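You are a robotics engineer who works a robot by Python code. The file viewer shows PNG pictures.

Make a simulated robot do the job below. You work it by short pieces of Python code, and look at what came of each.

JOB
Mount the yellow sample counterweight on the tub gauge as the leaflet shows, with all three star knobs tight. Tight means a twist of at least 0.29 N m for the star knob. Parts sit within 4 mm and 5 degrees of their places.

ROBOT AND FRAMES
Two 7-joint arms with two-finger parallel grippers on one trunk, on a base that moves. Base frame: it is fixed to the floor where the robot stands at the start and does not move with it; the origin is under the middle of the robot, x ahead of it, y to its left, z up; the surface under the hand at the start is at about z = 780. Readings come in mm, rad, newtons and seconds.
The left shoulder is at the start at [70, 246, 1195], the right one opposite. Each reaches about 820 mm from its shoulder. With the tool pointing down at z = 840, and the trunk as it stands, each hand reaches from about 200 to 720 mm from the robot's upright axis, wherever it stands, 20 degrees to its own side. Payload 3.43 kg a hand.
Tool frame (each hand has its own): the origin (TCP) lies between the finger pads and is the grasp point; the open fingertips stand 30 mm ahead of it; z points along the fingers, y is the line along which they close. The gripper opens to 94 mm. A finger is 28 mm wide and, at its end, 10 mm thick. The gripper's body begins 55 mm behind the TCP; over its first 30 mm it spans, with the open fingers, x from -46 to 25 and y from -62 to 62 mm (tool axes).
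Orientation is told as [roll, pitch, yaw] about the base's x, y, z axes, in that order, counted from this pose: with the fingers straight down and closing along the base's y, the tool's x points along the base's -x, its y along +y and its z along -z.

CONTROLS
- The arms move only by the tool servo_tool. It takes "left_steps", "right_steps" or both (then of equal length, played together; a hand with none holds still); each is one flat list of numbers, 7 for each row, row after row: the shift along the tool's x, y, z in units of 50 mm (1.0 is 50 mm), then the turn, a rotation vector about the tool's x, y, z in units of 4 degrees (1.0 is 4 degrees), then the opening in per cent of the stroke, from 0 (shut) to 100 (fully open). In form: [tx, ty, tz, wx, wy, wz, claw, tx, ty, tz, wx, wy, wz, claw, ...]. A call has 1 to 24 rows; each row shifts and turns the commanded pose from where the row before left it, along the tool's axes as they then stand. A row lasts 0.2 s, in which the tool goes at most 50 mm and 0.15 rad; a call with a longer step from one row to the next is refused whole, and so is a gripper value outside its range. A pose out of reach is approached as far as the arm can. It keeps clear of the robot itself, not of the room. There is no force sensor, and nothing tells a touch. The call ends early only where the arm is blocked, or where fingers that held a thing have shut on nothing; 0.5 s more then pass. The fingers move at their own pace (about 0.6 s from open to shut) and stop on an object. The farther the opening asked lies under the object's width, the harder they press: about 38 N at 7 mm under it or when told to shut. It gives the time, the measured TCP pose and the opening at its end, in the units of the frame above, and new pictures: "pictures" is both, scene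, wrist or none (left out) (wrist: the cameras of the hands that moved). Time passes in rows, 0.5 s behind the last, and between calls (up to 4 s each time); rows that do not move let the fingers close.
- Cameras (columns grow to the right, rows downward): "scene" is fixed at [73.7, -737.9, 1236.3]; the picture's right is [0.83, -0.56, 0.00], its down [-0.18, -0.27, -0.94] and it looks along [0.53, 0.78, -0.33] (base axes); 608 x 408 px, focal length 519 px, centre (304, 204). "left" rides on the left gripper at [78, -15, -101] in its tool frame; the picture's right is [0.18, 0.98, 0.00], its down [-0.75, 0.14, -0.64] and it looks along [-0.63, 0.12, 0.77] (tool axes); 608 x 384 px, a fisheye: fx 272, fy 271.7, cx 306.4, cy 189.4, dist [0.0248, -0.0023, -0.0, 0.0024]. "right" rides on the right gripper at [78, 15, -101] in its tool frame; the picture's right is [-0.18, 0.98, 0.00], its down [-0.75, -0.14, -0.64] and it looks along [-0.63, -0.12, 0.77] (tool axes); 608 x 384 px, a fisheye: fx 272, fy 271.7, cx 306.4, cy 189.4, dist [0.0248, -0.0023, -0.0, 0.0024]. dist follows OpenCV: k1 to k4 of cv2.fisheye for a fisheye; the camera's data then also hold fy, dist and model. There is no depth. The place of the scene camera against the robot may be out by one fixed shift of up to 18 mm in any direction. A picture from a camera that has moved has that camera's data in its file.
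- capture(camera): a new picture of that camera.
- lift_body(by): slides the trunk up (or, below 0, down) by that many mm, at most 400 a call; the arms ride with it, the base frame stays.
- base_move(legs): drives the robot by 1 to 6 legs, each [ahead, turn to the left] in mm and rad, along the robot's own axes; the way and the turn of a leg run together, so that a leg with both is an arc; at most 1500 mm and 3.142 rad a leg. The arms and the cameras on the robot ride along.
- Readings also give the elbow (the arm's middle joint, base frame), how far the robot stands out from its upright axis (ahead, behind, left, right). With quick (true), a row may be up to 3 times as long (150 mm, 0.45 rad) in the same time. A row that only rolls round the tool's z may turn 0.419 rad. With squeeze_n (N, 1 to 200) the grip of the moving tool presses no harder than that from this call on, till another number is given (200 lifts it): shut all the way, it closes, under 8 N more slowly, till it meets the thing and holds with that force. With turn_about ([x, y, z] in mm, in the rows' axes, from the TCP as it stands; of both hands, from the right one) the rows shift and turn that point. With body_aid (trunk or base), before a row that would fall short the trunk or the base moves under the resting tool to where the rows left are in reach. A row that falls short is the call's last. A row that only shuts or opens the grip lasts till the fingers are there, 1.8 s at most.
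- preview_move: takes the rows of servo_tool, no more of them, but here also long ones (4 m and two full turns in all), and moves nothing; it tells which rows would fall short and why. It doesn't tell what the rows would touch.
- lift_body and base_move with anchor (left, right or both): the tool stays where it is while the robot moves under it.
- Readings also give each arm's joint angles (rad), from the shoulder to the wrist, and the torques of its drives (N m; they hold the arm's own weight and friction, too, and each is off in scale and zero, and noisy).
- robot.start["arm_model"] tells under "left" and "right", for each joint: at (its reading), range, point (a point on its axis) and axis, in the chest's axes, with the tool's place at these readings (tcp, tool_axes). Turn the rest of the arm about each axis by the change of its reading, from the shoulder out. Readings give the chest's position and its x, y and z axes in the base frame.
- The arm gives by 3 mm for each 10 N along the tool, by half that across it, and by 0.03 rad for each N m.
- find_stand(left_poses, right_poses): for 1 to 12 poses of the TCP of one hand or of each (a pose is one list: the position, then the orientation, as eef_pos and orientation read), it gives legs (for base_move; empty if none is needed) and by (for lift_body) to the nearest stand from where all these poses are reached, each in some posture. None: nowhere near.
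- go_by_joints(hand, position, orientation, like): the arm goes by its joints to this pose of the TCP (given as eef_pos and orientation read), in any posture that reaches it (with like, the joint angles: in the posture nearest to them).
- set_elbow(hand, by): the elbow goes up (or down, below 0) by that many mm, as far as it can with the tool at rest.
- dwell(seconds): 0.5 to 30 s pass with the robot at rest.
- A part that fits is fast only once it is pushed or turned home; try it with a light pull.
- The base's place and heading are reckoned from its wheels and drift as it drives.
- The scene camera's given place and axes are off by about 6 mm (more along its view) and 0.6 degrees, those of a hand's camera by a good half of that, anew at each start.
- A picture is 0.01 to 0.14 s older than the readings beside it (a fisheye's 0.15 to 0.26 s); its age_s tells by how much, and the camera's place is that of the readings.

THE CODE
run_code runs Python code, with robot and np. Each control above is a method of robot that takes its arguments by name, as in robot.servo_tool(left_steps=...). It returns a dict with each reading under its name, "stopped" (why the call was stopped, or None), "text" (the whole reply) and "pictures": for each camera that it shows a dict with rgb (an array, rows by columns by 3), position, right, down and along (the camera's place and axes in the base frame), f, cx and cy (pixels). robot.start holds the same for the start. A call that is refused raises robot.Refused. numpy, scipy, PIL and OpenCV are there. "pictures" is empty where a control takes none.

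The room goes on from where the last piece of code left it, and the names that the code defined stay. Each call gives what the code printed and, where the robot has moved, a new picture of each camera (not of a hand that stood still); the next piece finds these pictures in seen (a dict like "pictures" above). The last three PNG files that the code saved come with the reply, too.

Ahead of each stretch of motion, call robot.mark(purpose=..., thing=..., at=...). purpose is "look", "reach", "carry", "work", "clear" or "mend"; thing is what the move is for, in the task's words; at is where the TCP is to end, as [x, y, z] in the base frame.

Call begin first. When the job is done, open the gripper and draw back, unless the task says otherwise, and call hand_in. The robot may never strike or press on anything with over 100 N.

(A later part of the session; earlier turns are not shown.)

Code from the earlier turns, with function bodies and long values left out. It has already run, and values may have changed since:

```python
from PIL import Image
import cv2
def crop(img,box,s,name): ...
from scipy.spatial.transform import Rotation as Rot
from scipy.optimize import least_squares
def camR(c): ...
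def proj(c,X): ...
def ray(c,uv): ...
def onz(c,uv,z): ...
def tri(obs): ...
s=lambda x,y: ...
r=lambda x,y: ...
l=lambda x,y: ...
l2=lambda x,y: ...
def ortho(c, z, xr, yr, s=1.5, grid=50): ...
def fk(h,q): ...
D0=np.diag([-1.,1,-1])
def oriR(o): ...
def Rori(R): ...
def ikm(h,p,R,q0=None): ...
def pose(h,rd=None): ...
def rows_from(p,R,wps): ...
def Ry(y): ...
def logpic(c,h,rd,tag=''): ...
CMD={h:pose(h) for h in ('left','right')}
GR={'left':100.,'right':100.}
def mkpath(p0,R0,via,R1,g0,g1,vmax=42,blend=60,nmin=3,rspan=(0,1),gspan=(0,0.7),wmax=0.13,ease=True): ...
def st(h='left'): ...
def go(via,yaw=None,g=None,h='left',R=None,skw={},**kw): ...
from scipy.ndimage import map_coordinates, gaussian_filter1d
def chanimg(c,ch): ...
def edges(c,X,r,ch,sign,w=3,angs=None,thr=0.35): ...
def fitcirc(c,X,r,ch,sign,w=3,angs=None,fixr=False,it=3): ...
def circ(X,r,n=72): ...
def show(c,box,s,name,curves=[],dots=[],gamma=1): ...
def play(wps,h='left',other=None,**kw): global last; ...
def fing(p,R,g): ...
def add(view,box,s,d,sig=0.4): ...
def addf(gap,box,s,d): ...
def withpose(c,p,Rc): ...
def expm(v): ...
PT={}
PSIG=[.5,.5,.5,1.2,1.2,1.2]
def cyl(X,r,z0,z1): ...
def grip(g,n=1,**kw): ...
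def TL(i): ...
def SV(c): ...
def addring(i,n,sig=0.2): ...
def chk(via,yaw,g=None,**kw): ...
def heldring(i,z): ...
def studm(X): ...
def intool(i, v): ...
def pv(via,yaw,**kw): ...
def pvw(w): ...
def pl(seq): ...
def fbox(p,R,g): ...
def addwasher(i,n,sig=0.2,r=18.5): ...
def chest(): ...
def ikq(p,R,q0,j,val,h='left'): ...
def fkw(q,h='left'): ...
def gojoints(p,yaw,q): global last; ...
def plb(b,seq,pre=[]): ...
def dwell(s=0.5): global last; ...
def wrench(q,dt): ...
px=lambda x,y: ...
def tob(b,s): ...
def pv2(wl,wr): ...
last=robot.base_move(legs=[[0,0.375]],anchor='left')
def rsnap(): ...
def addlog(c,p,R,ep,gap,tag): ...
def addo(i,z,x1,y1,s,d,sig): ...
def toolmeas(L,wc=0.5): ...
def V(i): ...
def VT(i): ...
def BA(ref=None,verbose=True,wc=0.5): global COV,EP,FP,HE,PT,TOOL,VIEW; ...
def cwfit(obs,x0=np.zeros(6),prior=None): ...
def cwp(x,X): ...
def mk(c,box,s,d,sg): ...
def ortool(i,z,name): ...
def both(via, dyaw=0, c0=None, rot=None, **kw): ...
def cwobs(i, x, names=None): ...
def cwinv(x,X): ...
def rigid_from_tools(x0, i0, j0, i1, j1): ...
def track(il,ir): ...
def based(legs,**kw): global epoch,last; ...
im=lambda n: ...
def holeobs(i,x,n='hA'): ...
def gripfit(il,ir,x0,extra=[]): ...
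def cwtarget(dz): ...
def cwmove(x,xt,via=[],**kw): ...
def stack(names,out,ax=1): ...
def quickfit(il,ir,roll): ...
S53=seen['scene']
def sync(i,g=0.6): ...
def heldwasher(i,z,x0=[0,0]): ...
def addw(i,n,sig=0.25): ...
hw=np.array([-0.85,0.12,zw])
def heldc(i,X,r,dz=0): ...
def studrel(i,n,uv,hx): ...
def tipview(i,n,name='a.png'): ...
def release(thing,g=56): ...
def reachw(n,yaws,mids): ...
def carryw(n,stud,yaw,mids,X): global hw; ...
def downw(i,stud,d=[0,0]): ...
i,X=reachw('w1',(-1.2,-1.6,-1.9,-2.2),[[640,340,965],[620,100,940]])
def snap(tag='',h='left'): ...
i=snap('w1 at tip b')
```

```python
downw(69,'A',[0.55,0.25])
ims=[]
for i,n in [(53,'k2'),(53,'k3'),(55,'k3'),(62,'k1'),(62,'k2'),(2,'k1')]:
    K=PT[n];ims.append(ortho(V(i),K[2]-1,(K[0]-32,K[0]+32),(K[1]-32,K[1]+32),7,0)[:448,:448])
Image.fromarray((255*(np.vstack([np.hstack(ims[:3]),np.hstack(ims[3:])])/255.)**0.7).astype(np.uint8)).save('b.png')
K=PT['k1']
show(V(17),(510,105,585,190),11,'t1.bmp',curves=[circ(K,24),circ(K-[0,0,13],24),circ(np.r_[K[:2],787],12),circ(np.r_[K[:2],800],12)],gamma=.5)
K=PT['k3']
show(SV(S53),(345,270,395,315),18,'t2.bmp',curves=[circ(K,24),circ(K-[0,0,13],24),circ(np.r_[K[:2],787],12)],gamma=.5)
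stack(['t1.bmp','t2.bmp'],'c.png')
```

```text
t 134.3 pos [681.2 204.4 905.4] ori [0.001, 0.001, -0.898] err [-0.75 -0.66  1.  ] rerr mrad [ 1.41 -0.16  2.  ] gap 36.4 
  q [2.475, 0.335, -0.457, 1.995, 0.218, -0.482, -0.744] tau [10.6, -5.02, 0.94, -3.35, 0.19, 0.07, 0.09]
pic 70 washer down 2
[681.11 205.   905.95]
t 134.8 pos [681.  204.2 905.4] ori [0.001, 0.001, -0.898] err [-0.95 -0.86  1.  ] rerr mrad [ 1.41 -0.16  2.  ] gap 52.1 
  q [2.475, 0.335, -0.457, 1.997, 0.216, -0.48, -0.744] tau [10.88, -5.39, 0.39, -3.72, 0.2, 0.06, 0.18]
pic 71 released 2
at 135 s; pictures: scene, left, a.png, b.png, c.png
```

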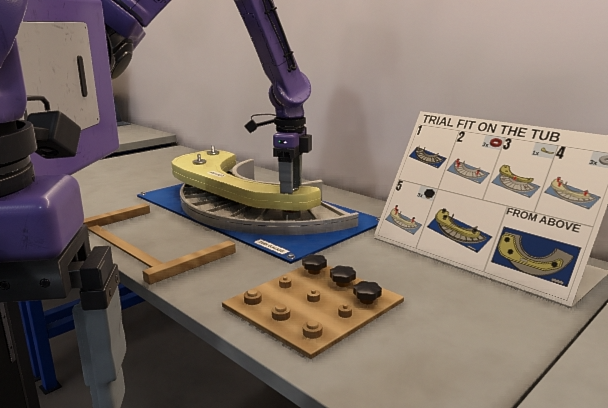

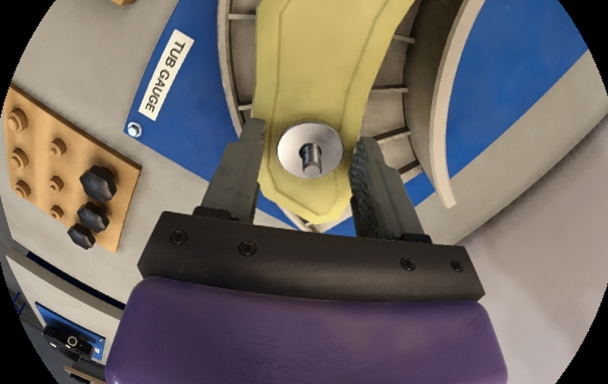

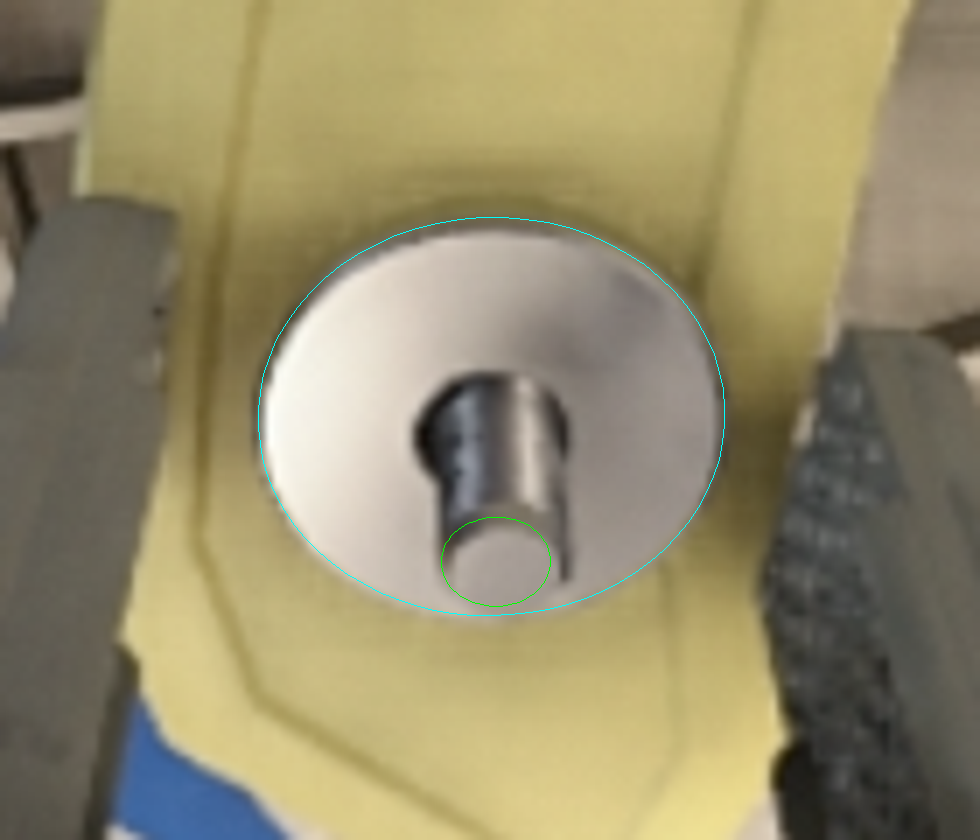

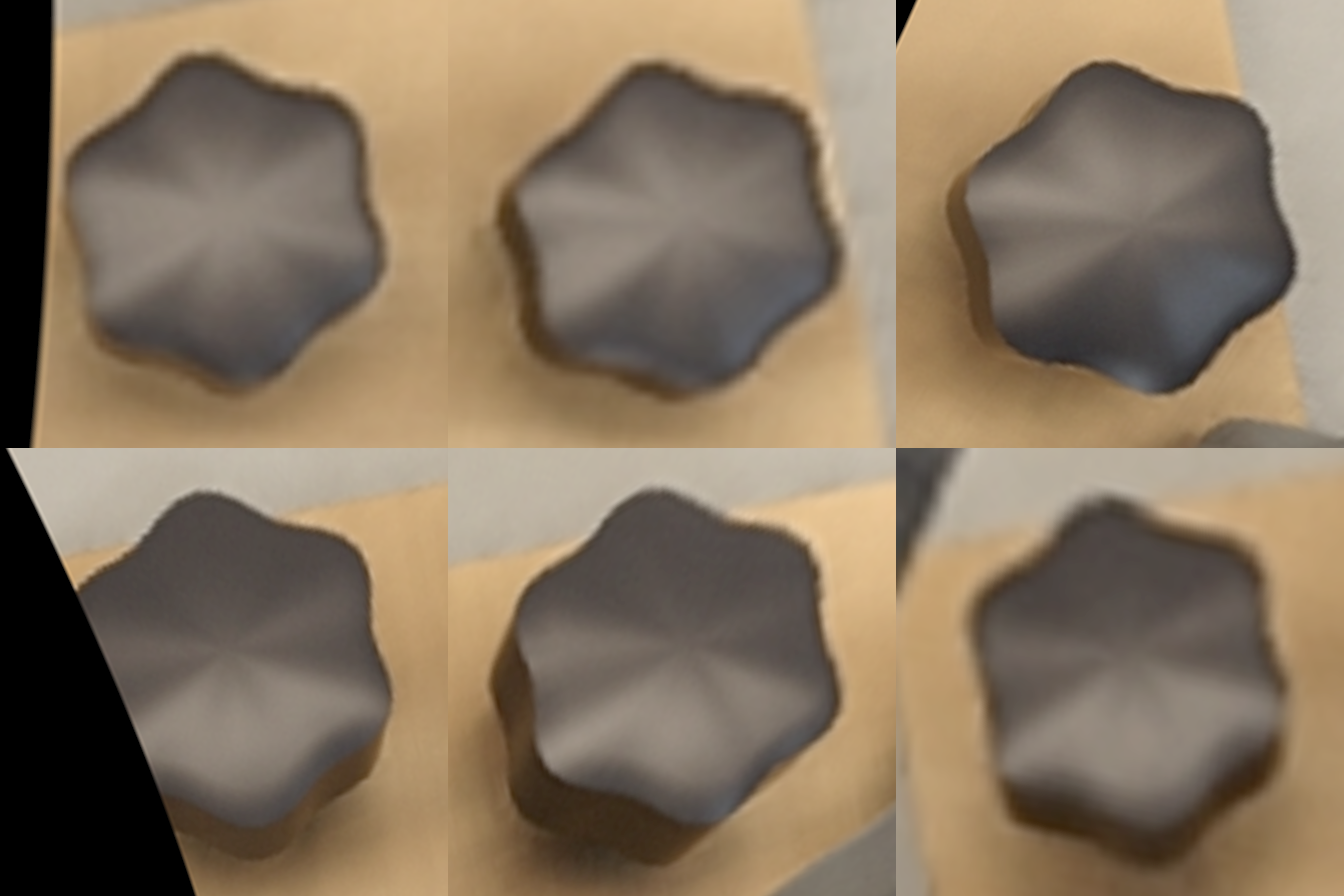

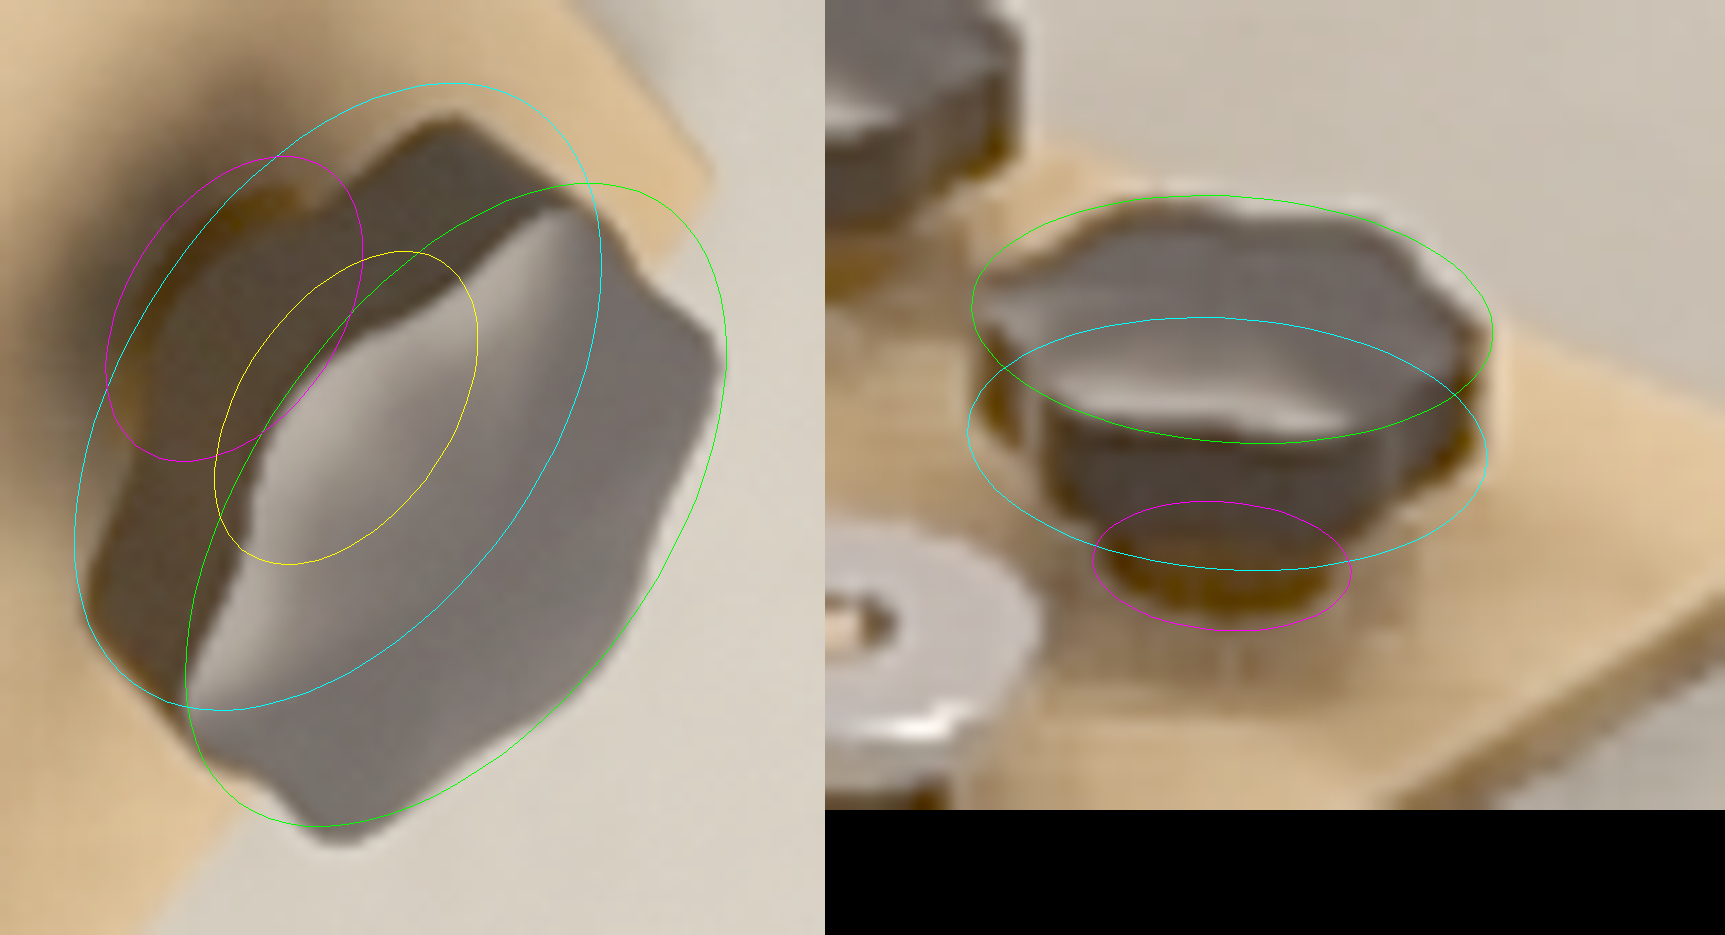

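```python
KS=np.array([22.1,1.7,0.3,12.5])
def knobr(t,ks): return ks[0]+ks[1]*np.cos(6*t)+ks[2]*np.cos(12*t)
def knobout(X,th,ks=None,dz=0,n=121):
    ks=KS if ks is None else ks;t=np.linspace(0,2*np.pi,n);r=knobr(t,ks);return np.array(X)+np.c_[r*np.cos(t+th),r*np.sin(t+th),0*t+dz]
def knobedges(c,X,th,ks,w=2.5,skip=None):
    im_=chanimg(c,'R');out=[];t=np.radians(np.arange(0,360,4));cp=c['position']
    top=proj(c,knobout(X,th,ks)).astype(np.float32);polys=[proj(c,knobout(X,th,ks,-ks[3]*k/4)).astype(np.float32) for k in range(5)]
    for a in t:
        u=np.array([np.cos(a+th),np.sin(a+th),0])
        if skip is not None and skip(u): continue
        for lev in (0,1):
            P0=X+u*knobr(a,ks)-[0,0,lev*ks[3]];uv0=proj(c,P0)[0]
            if cv2.pointPolygonTest(polys[4 if lev==0 else 0],(float(uv0[0]),float(uv0[1])),True)>-1.0: continue
            if max(cv2.pointPolygonTest(pg,(float(uv0[0]),float(uv0[1])),True) for pg in polys)>0.15: continue
            uv=proj(c,P0+np.linspace(-w,w,51)[:,None]*u)
            if uv.min()<2 or uv[:,0].max()>605: continue
            v=map_coordinates(im_,[uv[:,1]-.5,uv[:,0]-.5],order=1);pl=np.linalg.norm(uv[-1]-uv[0])/50
            g=gaussian_filter1d(v,max(1,0.6/pl),order=1,mode='nearest')/pl;k=np.argmax(g)
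            if 2<k<48 and g[k]>7: out.append((uv[k],lev))
    return np.array([o[0] for o in out]),np.array([o[1] for o in out])
def knobres(c,E,lev,X,th,ks):
    W=onz(c,E,X[2]-lev*ks[3])-X;a=np.arctan2(W[:,1],W[:,0]);return np.hypot(W[:,0],W[:,1])-knobr(a-th,ks)
add(62,(0,0),1,dict(w2=proj(VT(62),[-1.1,0.2,-23.76])[0]),0.3);X_,_,_,_=fitcirc(V(62),PT['w1'],6.2,'B',1,w=3);add(62,(0,0),1,dict(w1=proj(V(62),X_)[0]),0.3)
add(71,(240,90),7,dict(A=(504,571)),0.3);add(65,(240,90),7,dict(B=(491,546)),0.4);add(60,(240,90),7,dict(C=(498,556)),0.4)
BA(verbose=['A','B','C'])
views=[(53,'k2'),(53,'k3'),(55,'k3'),(62,'k1'),(62,'k2'),(2,'k1'),(2,'k2'),(17,'k1'),(17,'k2'),(12,'k3')]
x=np.r_[PT['k1'][:2],PT['k2'][:2],PT['k3'][:2],813,[0.185]*3,KS]
def unp(x,n): k=int(n[1])-1;return np.r_[x[2*k:2*k+2],x[6]],x[7+k],x[10:]
for it in range(3):
    EE=[knobedges(V(i),*unp(x,n)) for i,n in views]
    o=least_squares(lambda x:np.concatenate([knobres(V(i),*E,*unp(x,n)) for (i,n),E in zip(views,EE)]),x,loss='cauchy',f_scale=0.3);x=o.x
    print(x,np.median(abs(o.fun)))
KS=x[10:];KN={n:unp(x,n)[:2] for n in ('k1','k2','k3')};print(KN)
```

```text
chi2 401.2 n 504 HE [  78.65  -16.89 -104.42] [-1.    8.01 -0.47 -0.3   0.66  0.36] R [ 78.84  15.53 -98.65] [-4.02  2.75  1.04] EP {0: array([-0.39,  0.38, -2.77]), 1: array([-1.04,  2.01, -9.42]), 2: array([1.63, 1.32, 2.22]), 3: array([ 1.47, -0.16, 10.75]), 4: array([-0.97,  0.94,  6.54])}
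0 [ 0.32 -0.2   0.83 -0.08 -1.   -0.28] rms 0.45 [('i9', [-0.3, 1.9])]
62 [ 0.   -0.15 -0.26 -0.01  0.   -0.22] rms 0.11 []
65 [-0.17  0.05 -0.12  0.    0.01  0.  ] rms 0.05 []
71 [-0.4  -0.13 -0.15 -0.01  0.02 -0.  ] rms 0.05 []
A [682.   204.71 897.06] [0.36 0.38 0.5 ]
B [609.44 552.51 897.23] [0.39 0.28 0.51]
C [686.02 628.33 897.07] [0.46 0.29 0.52]
[ 581.94  -28.66  595.08  -97.64  591.02 -168.43  813.63    0.19    0.19    0.22   22.26    1.55    0.06   12.1 ] 0.14725608937203027
[ 581.9   -28.8   595.09  -97.62  590.9  -168.38  813.92    0.19    0.19    0.23   22.21    1.55    0.     12.27] 0.16142823749229862
[ 581.91  -28.8   595.11  -97.63  590.9  -168.38  813.92    0.19    0.19    0.23   22.21    1.56    0.01   12.26] 0.18854374596316426
{'k1': (array([581.91, -28.8 , 813.92]), np.float64(0.18730558975472114)), 'k2': (array([595.11, -97.63, 813.92]), np.float64(0.18672044470337187)), 'k3': (array([ 590.9 , -168.38,  813.92]), np.float64(0.22775181875250175))}
at 135 s; pictures: none, as the robot has not moved
```

```python
def heldknob(i,z,x0=(0,0),th0=0.0,closed=True):
    c=VT(i);x=np.array([x0[0],x0[1],th0]);skip=(lambda u:abs(u[1])>0.8) if closed else None
    for w in (3.5,2,1.5):
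        E,lev=knobedges(c,np.r_[x[:2],z],x[2],KS,w,skip)
        o=least_squares(lambda x:knobres(c,E,lev,np.r_[x[:2],z],x[2],KS),x,loss='cauchy',f_scale=0.3);x=o.x
    print('knob',i,x[:2],'z',round(z,2),'th',round(x[2],3),'n',len(E),'res',round(np.median(abs(o.fun)),2));return np.r_[x[:2],z],x[2],E
def reachk(n,yaws,mids,zup=955):
    p=CMD['left'][0].copy();K,th=KN[n];tg=K+[0,0,16]
    for k in yaws:
        yaw=th+k*np.pi/3
        w=mkpath(*CMD['left'],[[p[0],p[1],zup]]+mids+[tg+[0,0,62],tg+[0,0,24]],Ry(yaw),GR['left'],66,vmax=49.5,rspan=(0.0,1),blend=35,wmax=0.148)+[(tg+[0,0,dz],Ry(yaw),66) for dz in (9,1,0)]
        t=pvw(w);print(yaw,len(w),t)
        if 'every' in t: break
    assert 'every' in t
    robot.mark(purpose='reach',thing='star knob',at=list(tg))
    play(w);st()
    i=snap(n+' down');print(TL(i)[0],tg)
    X,th,E=heldknob(i,K[2]-TL(i)[0][2],closed=False)
    show(VT(i),(225,85,400,225),6,'b.png',dots=[E],curves=[knobout(X,th)],gamma=.7)
    return i,X,th
i,X,th=reachk('k1',(0,),[[640,90,945]])
```

```text
0.18730558975472114 13 every row is in reach
t 137.8 pos [581.5 -28.  829.8] ori [-0.001, 0.005, 0.182] err [-0.41  0.8  -0.12] rerr mrad [-1.9   4.73 -5.3 ] gap 61.0 
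  q [2.152, -0.229, -0.037, 1.843, 0.597, -0.394, 0.658] tau [15.2, 1.83, -0.44, -2.76, 0.23, 0.08, 0.05]
pic 72 k1 down 2
[581.53 -26.96 829.23] [581.91 -28.8  829.92]
knob 72 [1.13 0.2 ] z -15.31 th 0.008 n 60 res 0.1
at 138 s; pictures: scene, left, b.png
```

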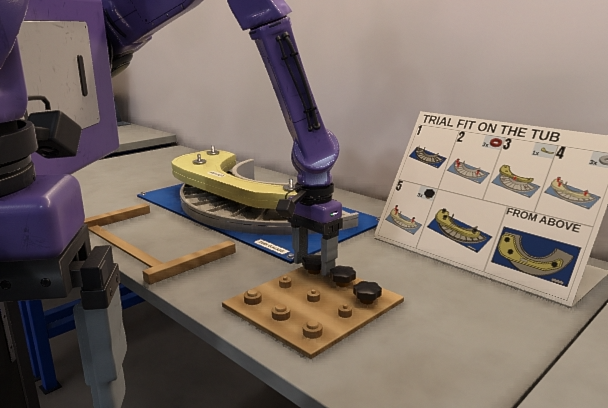

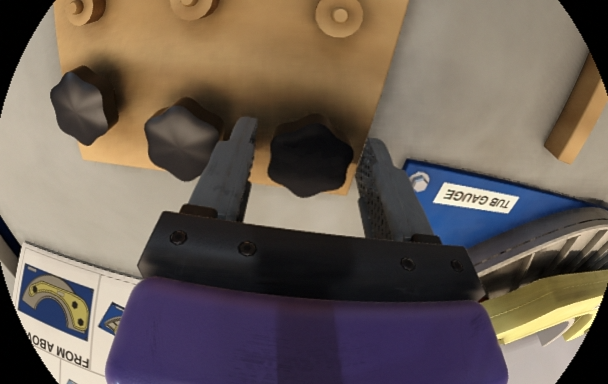

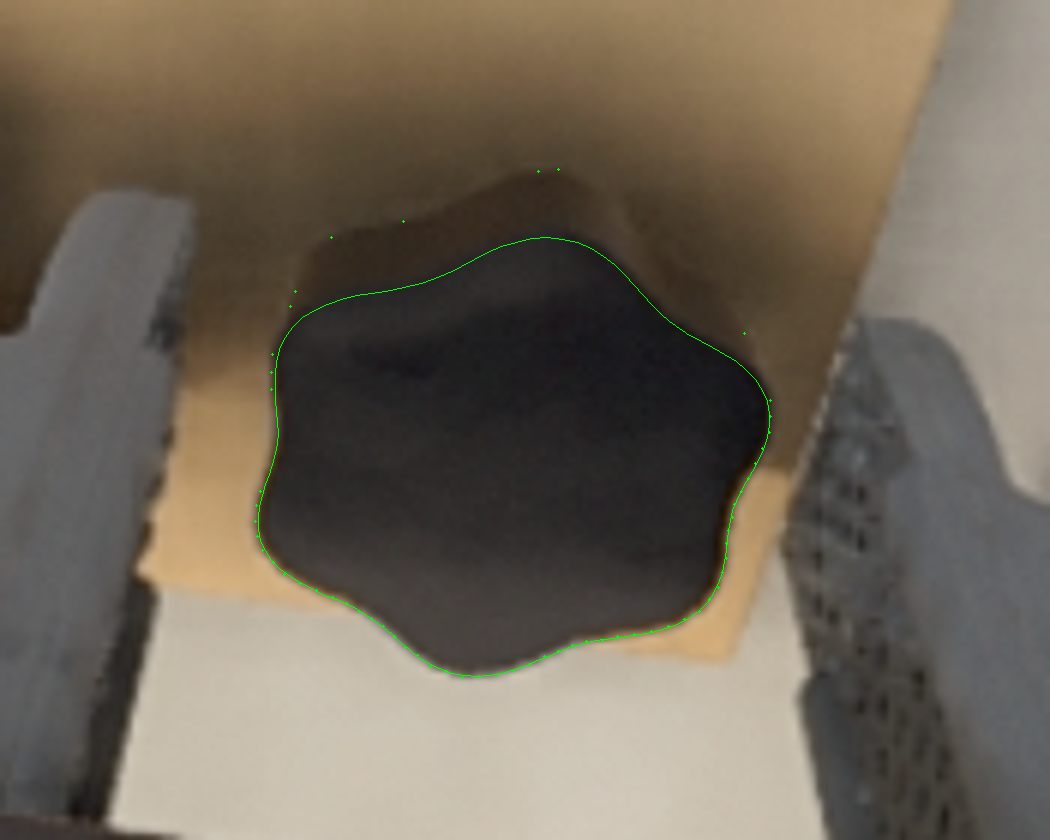

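```python
def heldknobz(i,X,th,closed):
    c=VT(i);skip=(lambda u:abs(u[1])>0.8) if closed else None
    E,lev=knobedges(c,X,th,KS,1.5,skip)
    o=least_squares(lambda x:knobres(c,E,lev,x[:3],x[3],KS),np.r_[X,th],loss='cauchy',f_scale=0.3);print('free z',o.x);return o.x
def gripk(i,X,th,n):
    global hk
    xf=heldknobz(i,X,th,False);Xm=(X+xf[:3])/2
    sync(i,0.6)
    p,R=CMD['left'];d=R@D0@[Xm[0],Xm[1],0];R2=expm([0,0,th])@R
    play([(p+d,R2,56),(p+d,R2,0)]);st()
    j=snap(n+' gripped');z=np.mean([KN[n][0][2]-TL(j)[0][2],X[2],xf[2]])
    hk,th,E=heldknob(j,z);heldknobz(j,hk,th,True)
    show(VT(j),(225,85,400,225),6,'b.png',dots=[E],curves=[knobout(hk,th)],gamma=.7)
gripk(i,X,th,'k1')
p=CMD['left'][0].copy();A=PT['A']
for yaw in (2.3,2.6,2.9):
    tg=A-Ry(yaw)@D0@hk+[0,0,27.3]
    seq=[[p[0],p[1],880,0.5],[630,90,975,1.5],[tg[0],tg[1],985,yaw],[tg[0],tg[1],940,yaw]]
    print(yaw,pl(seq),[pl(seq+[[tg[0],tg[1],938,yaw-a/3*k] for k in (1,2,3)])[:60] for a in (5.6,6.0,6.28)])
```

```text
free z [  0.32   0.01 -14.36   0.01]
t 139.6 pos [581.4 -28.5 829.5] ori [-0.001, 0.003, 0.197] err [-0.98 -1.04 -0.  ] rerr mrad [-0.83  1.3   3.01] gap 44.7 
  q [2.152, -0.232, -0.038, 1.841, 0.604, -0.394, 0.67] tau [15.14, 1.22, 0.03, -2.94, 0.14, 0.06, 0.11]
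pic 73 k1 gripped 2
knob 73 [1.25 0.18] z -15.05 th 0.0 n 30 res 0.06
free z [  0.32   0.01 -13.96   0.  ]
2.3 every row is in reach ['every row is in reach', 'every row is in reach', 'every row is in reach']
2.6 every row is in reach ['every row is in reach', 'every row is in reach', 'every row is in reach']
2.9 every row is in reach ['every row is in reach', 'every row is in reach', 'every row is in reach']
at 140 s; pictures: scene, left, b.png
```

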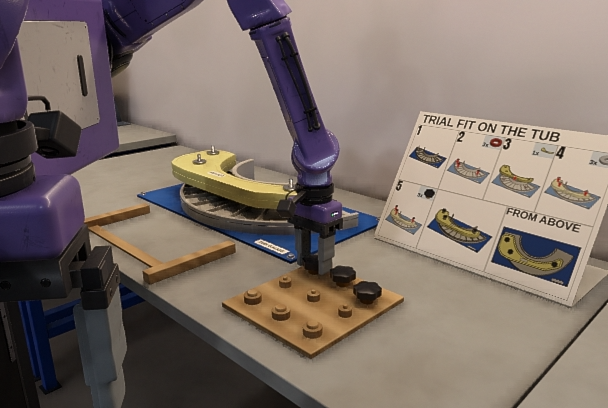

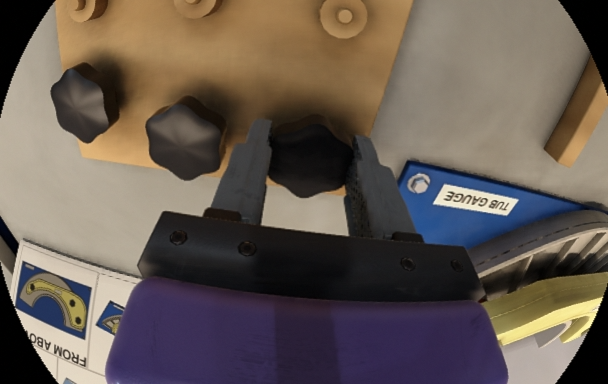

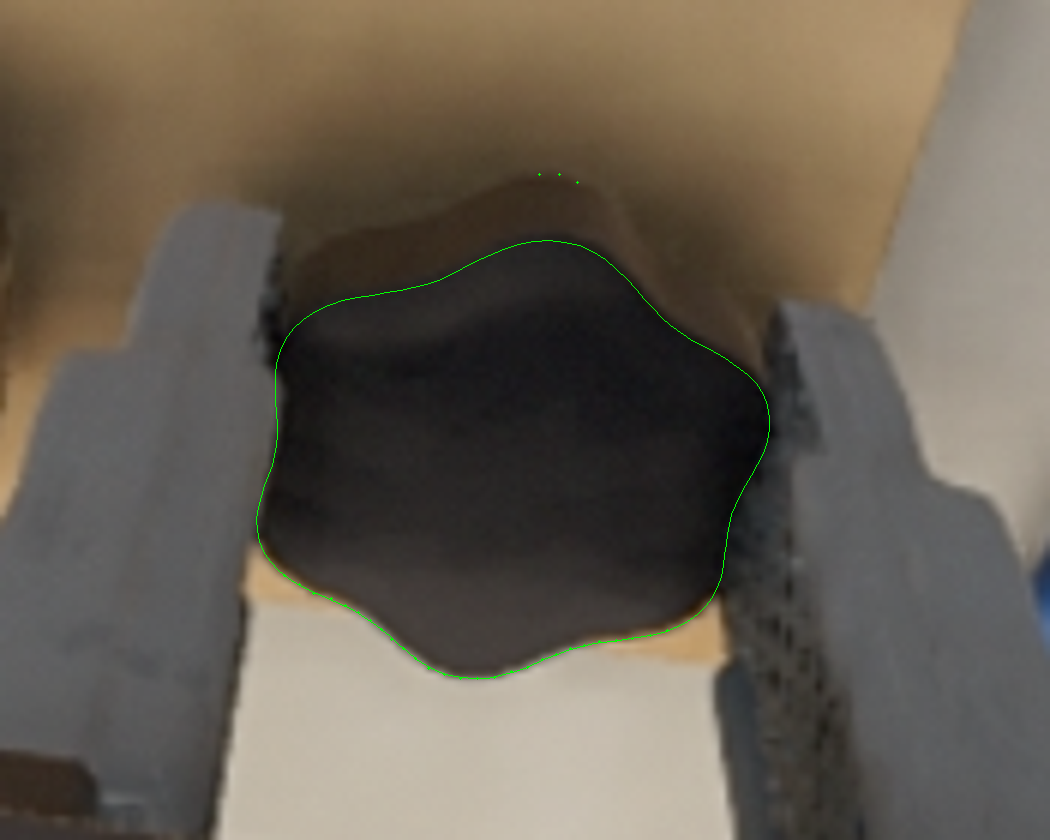

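```python
hk=np.array([0.8,0.1,-14.6]);KH=27.3
def carryk(stud,yaw,mids):
    p,R=CMD['left'];S_=PT[stud];tg=S_-Ry(yaw)@D0@hk+[0,0,KH]
    w=mkpath(p,R,[[p[0],p[1],890]]+mids+[tg+[0,0,38]],Ry(yaw),0,0,vmax=49,rspan=(0.03,1),blend=35,wmax=0.149)+[(tg+[0,0,36],Ry(yaw),0)]
    t=pvw(w);print(len(w),t);assert 'every' in t
    robot.mark(purpose='carry',thing='star knob',at=list(tg))
    play(w);st();print(last["left joints allow a turn about the tool's z of"])
    i=snap('knob above '+stud);print(TL(i)[0])
    X,th,E=heldknob(i,hk[2],hk[:2]);heldknobz(i,X,th,True)
    show(V(i),(255,70,365,150),12,'a.png',curves=[circ(S_,4),circ(np.r_[S_[:2],878.5],19)],gamma=.8)
    print('pred',(proj(V(i),S_)[0]-[255,70])*12)
    return i
i=carryk('A',2.85,[[625,70,975]])
```

```text
22 every row is in reach
t 144.4 pos [682.5 204.  975.4] ori [0.004, 0.004, 2.847] err [-0.3  -0.58  0.44] rerr mrad [-4.99 -2.67 -3.01] gap 44.7 
  q [2.428, -0.098, -0.705, 2.044, 1.033, -0.852, 2.562] tau [12.67, -3.34, -2.93, -4.56, 0.18, 0.16, 0.09]
[6.283, -0.524]
pic 74 knob above A 2
[681.68 204.41 974.59]
knob 74 [0.78 0.13] z -14.6 th -0.002 n 52 res 0.07
free z [  0.49   0.08 -14.16  -0.  ]
pred [632.76 537.77]
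at 144 s; pictures: scene, left, a.png
```

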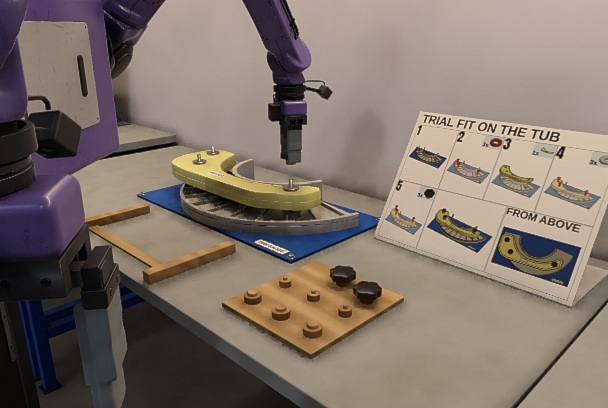

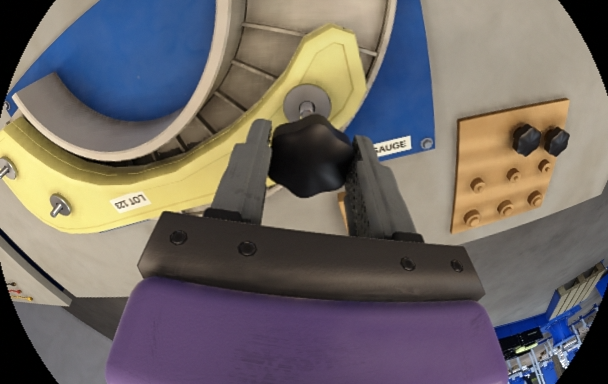

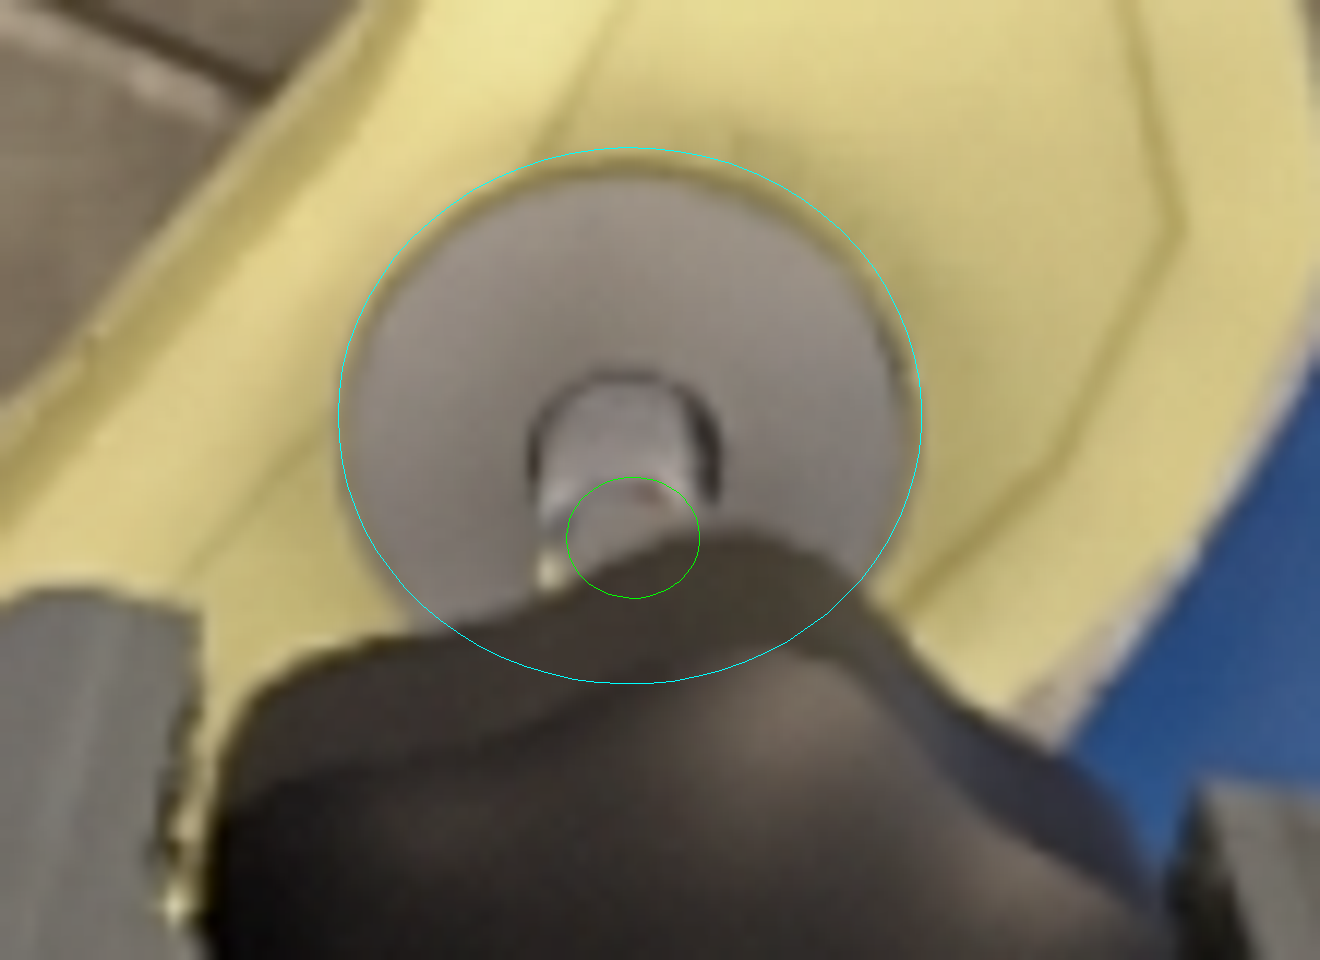

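```python
import inspect
print({k:np.round(v,1) for k,v in PT.items()})
c=V(74)
Image.fromarray(np.asarray(c['rgb'])).resize((1216,768),Image.BICUBIC).save('b.png')
show(c,(255,70,365,150),12,'a.png',curves=[circ(PT['A'],4),circ(np.r_[PT['A'][:2],878.5],19)],gamma=.8)
print(last['text'])
```

```text
{'A': array([682. , 204.7, 897.1]), 'B': array([609.4, 552.5, 897.2]), 'hA': array([409.1, 111.7, 839.2]), 'hB': array([336.5, 459.2, 839.2]), 'hC': array([413.1, 535.2, 839.3]), 'wall': array([804.5, 254.3, 862.4]), 'pl1': array([574. ,  41.9, 783.2]), 'rim': array([805.4, 112.7, 817.8]), 'r1': array([434.2, -57. , 809.9]), 'r2': array([ 447.3, -125.4,  809.8]), 'r3': array([ 460.3, -193.9,  809.9]), 'w1': array([508. , -42.9, 805.8]), 'w2': array([ 521.1, -111.6,  805.8]), 'w3': array([ 533.9, -180.5,  805.9]), 't1': array([388.8, -30.4, 787. ]), 't2': array([ 428.1, -235.7,  787. ]), 't3': array([ 653.6, -192.7,  787. ]), 'la': array([576.4,  76.7, 786.6]), 'lb': array([597.2,  81. , 786.8]), 'lc': array([559.8, 166.3, 786.6]), 'ld': array([579.9, 170.3, 786.7]), 'k1': array([581.3, -27.7, 813.4]), 'k2': array([594.4, -97.4, 813.3]), 'k3': array([ 591.6, -167.5,  813.3]), 'bt1': array([510.8, 155.4, 799.4]), 'bt2': array([506.2, 177.6, 799.3]), 'cw1': array([469.3,  87.7, 838.3]), 't4': array([614.1,  12.5, 787. ]), 'pl2': array([887.2, 100.6, 786.5]), 'pl3': array([457.6, 650. , 784.9]), 'cw2': array([463.2,  72.5, 838.3]), 'bB': array([609.4, 552.5, 821.1]), 'o8': array([553.2, 535.2, 817.9]), 'o9': array([593.6, 591.9, 817.9]), 'o10': array([647.3, 636.9, 818. ]), 'i3': array([687.9, 297.9, 818. ]), 'i4': array([666.4, 329.1, 818. ]), 'i5': array([652.7, 364.3, 818. ]), 'o3': array([592.1, 211.3, 818. ]), 'o4': array([552.1, 268.2, 818. ]), 'o5': array([527.3, 332.8, 817.9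]), 'C': array([686. , 628.3, 897.1]), 'bC': array([681.7, 633. , 820.5]), 'i6': array([647.6, 401.4, 818. ]), 'i7': array([652.2, 439. , 818. ]), 'i8': array([665.6, 473.4, 818. ]), 'i9': array([688. , 505.3, 818. ]), 'i10': array([717.5, 529. , 818. ]), 'i2': array([716.2, 273.6, 818. ]), 'o2': array([644.2, 166.1, 818. ]), 'cw3': array([465.5, 497.2, 838.4]), 'cw4': array([443.7, 581.8, 838.4]), 'cw5': array([419.2, 591.8, 838.4]), 'o6': array([518.9, 401.5, 818. ]), 'L1': array([311.7, 358. , 839.2]), 'L2': array([333. , 362.1, 839.2]), 'pv1': array([344.9, 364.3, 839.6]), 'pv2': array([362.1, 410.5, 839.6]), 'pv3': array([385.2, 443.3, 839.6]), 'wall2': array([770.8, 538.4, 861.7]), 'gA': array([681.6, 199.8, 873.2]), 'gB': array([608.5, 551.7, 873.1]), 'gC': array([685.2, 627.5, 873.2]), 'g5': array([690.6, 684.4, 871.9]), 'g4': array([716.6, 673.8, 871.4])}
time_s: 144.4
left_eef_pos: [682.5, 204.0, 975.4]
left_orientation: [0.004, 0.004, 2.847]
left_finger_gap: 44.7
left_joint angles: [2.428, -0.098, -0.705, 2.044, 1.033, -0.852, 2.562]
left_joint torques: [12.67, -3.34, -2.93, -4.56, 0.18, 0.16, 0.09]
left_elbow: [463.0, 108.4, 1401.9]
right_eef_pos: [70.5, -459.6, 1051.6]
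right_orientation: [-0.001, 0.002, -2.044]
right_finger_gap: 94.1
right_joint angles: [2.368, 1.948, 1.061, 2.217, 0.518, 2.501, -2.433]
right_joint torques: [5.06, -8.26, 6.93, 1.19, -0.11, -0.16, 0.03]
right_elbow: [-215.6, -325.3, 1125.1]
left joints allow a turn about the tool's z of: [6.283, -0.524]
trunk travel left (down, up): [-775.0, 65.0]
robot x, y, heading: [99.3, 97.3, -0.68]
stands out: [480.0, 272.0, 516.0, 592.0]
chest position: [98.9, 97.2, 1195.0]
chest axes: [[0.7776, -0.6288, -0.0002], [0.6288, 0.7776, 0.0001], [0.0001, -0.0002, 1.0]]
at 144 s; pictures: b.png, a.png
```

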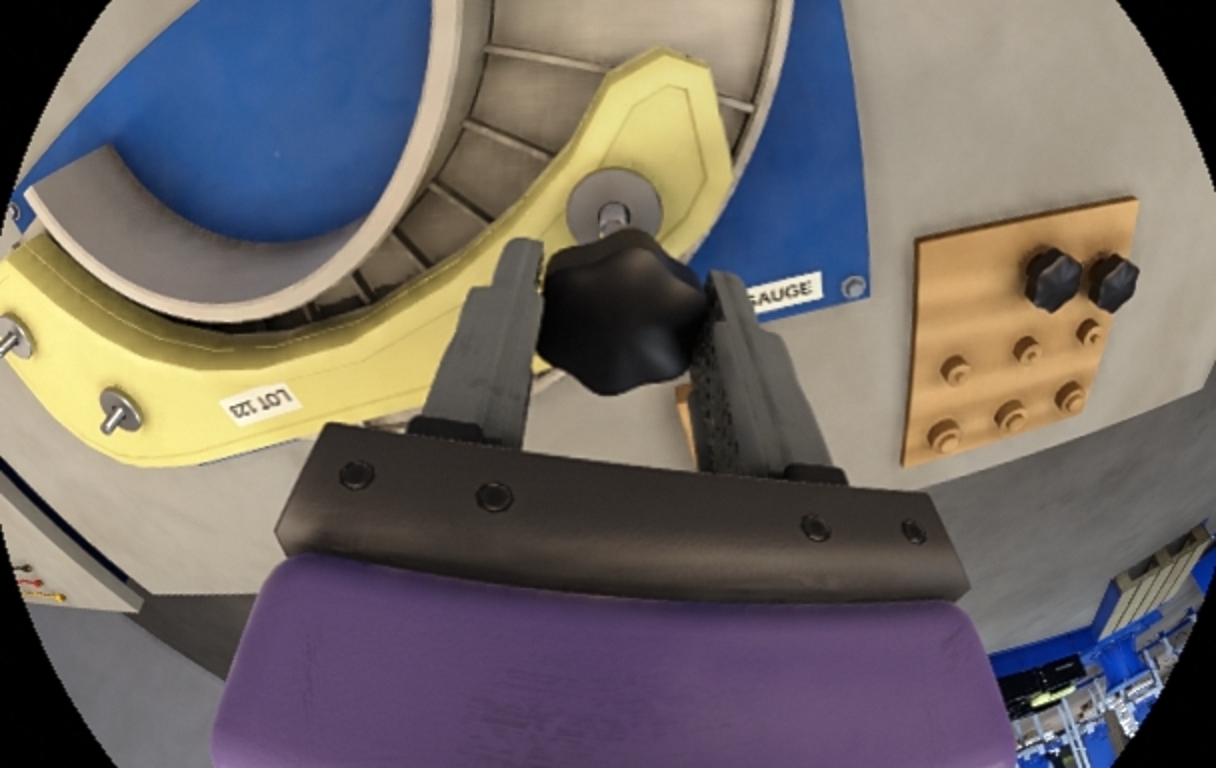

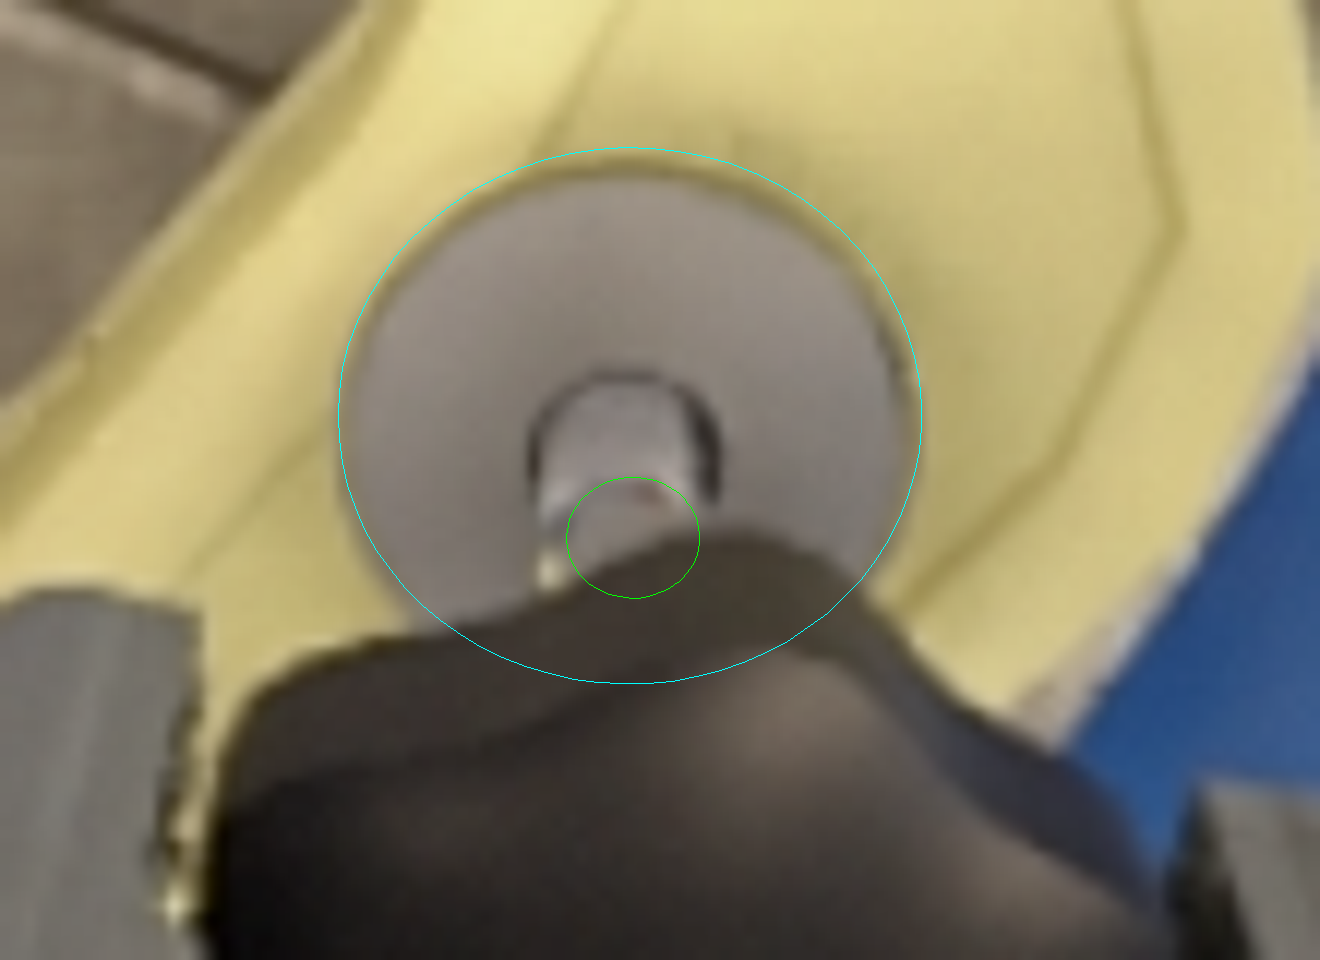

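```python
def tiles(i,names,r=12,s=12,name='a.png',ncol=4):
    c=V(i);im=np.asarray(c['rgb']);T=[];org={}
    for n in names:
        uv=proj(c,PT[n])[0];x0,y0=int(round(uv[0]))-r,int(round(uv[1]))-r
        t=np.array(Image.fromarray(im).crop((x0,y0,x0+2*r,y0+2*r)).resize((2*r*s,2*r*s),Image.BICUBIC))
        q=(uv-[x0,y0])*s;cv2.drawMarker(t,(int(q[0]),int(q[1])),(0,255,0),0,8,1);cv2.putText(t,n,(4,16),0,0.6,(255,0,0),2)
        k=len(T);org[n]=(x0,y0,(k%ncol)*2*r*s,(k//ncol)*2*r*s,s);T.append(t);print(n,(q+org[n][2:4]).round())
    while len(T)%ncol:T.append(np.zeros_like(T[0]))
    Image.fromarray(np.vstack([np.hstack(T[k:k+ncol]) for k in range(0,len(T),ncol)])).save(name);return org
def addt(i,org,d,sig=0.4):
    for n,v in d.items():
        o=org[n];add(i,o[:2],o[4],{n:(v[0]-o[2],v[1]-o[3])+tuple(v[2:])},sig)
org=tiles(74,['t1','t2','t3','t4','la','lb','B','wall2','k2','k3','w1','A'])
```

```text
t1 [146. 142.]
t2 [436. 143.]
t3 [715. 143.]
t4 [1006.  142.]
la [142. 433.]
lb [437. 436.]
B [719. 430.]
wall2 [1003.  429.]
k2 [141. 718.]
k3 [429. 717.]
w1 [723. 715.]
A [1005.  718.]
at 144 s; pictures: a.png
```

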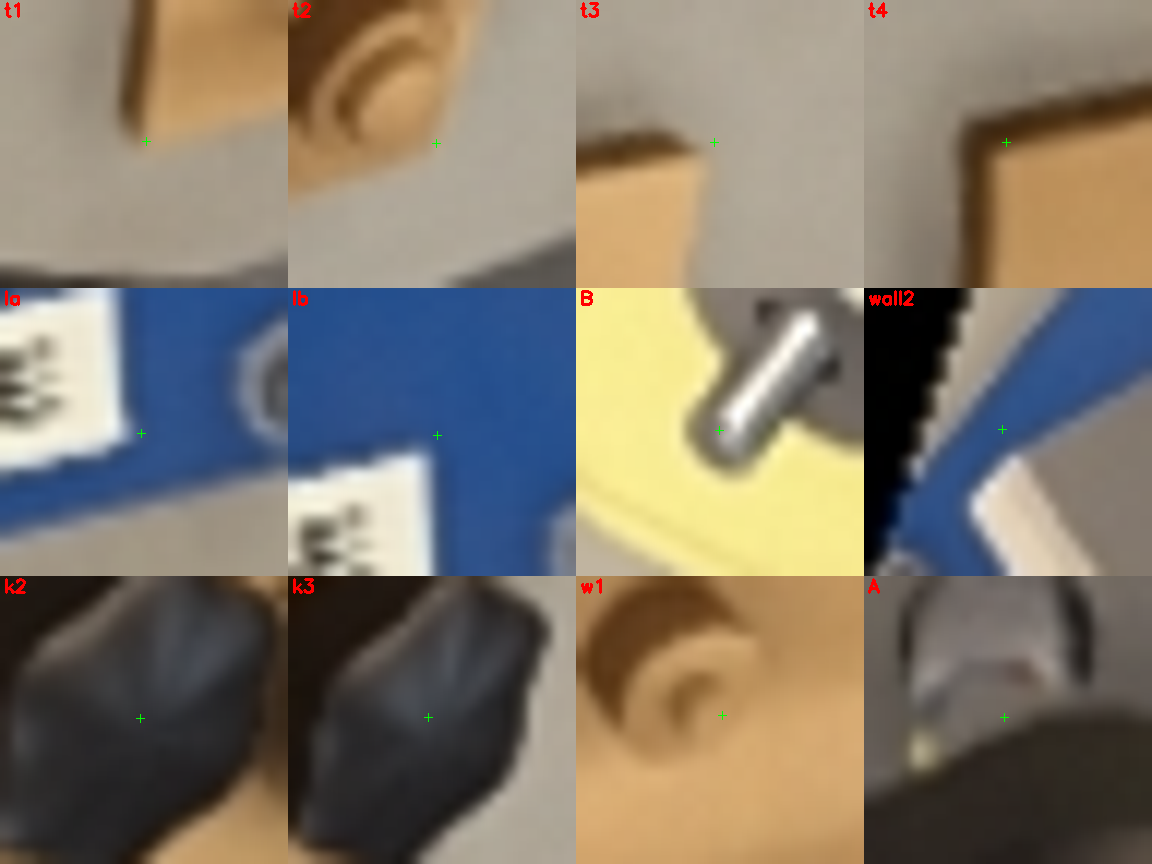

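```python
addt(74,org,dict(t1=(141,150),t2=(432,148,.6),t3=(708,153),t4=(995,156),la=(128,442),lb=(428,452),B=(722,442,.6),wall2=(1016,455,.7),A=(997,746,.5)))
BA(verbose=['A','B','C'])
p,R=TL(74);print(p,1000*Rot.from_matrix(R@CMD['left'][1].T).as_rotvec())
hb=hk-[0,0,KH]
print('hub',intool(74,hb),'stud-hub',PT['A']-intool(74,hb))
```

```text
chi2 412.9 n 522 HE [  78.81  -16.97 -104.75] [-1.1   8.33 -0.68 -0.27  0.75  0.21] R [ 79.04  15.51 -98.94] [-4.17  2.81  0.68] EP {0: array([-0.26,  0.53, -2.54]), 1: array([-1.05,  2.01, -9.1 ]), 2: array([1.54, 1.13, 2.31]), 3: array([ 1.41, -0.14, 10.76]), 4: array([-1.12,  0.86,  6.7 ])}
0 [ 0.34 -0.16  0.74 -0.09 -1.04 -0.27] rms 0.45 [('i9', [-0.3, 1.9])]
65 [-0.22  0.07 -0.16  0.    0.01  0.  ] rms 0.06 []
71 [-0.48 -0.03 -0.23 -0.    0.02  0.  ] rms 0.06 []
74 [ 0.93 -0.34  0.09 -0.15 -0.49 -0.05] rms 0.27 []
A [681.61 205.05 897.52] [0.3  0.31 0.45]
B [609.02 552.61 897.68] [0.34 0.27 0.46]
C [685.52 628.39 897.52] [0.4  0.29 0.47]
[682.64 204.09 974.7 ] [-4.53 -3.06 -2.14]
hub [681.97 204.03 932.8 ] stud-hub [ -0.37   1.02 -35.29]
at 144 s; pictures: none, as the robot has not moved
```

```python
print(PSIG)
X,th,E=heldknob(74,hk[2],hk[:2]);xf=heldknobz(74,X,th,True)
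print(X,th,xf)
print('stud-hub',PT['A']-intool(74,X-[0,0,KH]))
show(V(74),(255,70,365,150),12,'a.png',curves=[circ(PT['A'],4),circ(np.r_[PT['A'][:2],878.5],19)],gamma=.8)
show(VT(74),(225,85,400,225),6,'b.png',dots=[E],curves=[knobout(X,th)],gamma=.7)
```

```text
[0.5, 0.5, 0.5, 1.2, 1.2, 1.2]
knob 74 [0.77 0.11] z -14.6 th -0.003 n 52 res 0.13
free z [  0.28   0.03 -13.87   0.  ]
[  0.77   0.11 -14.6 ] -0.0034035256819617463 [  0.28   0.03 -13.87   0.  ]
stud-hub [ -0.39   1.04 -35.29]
at 144 s; pictures: a.png, b.png
```

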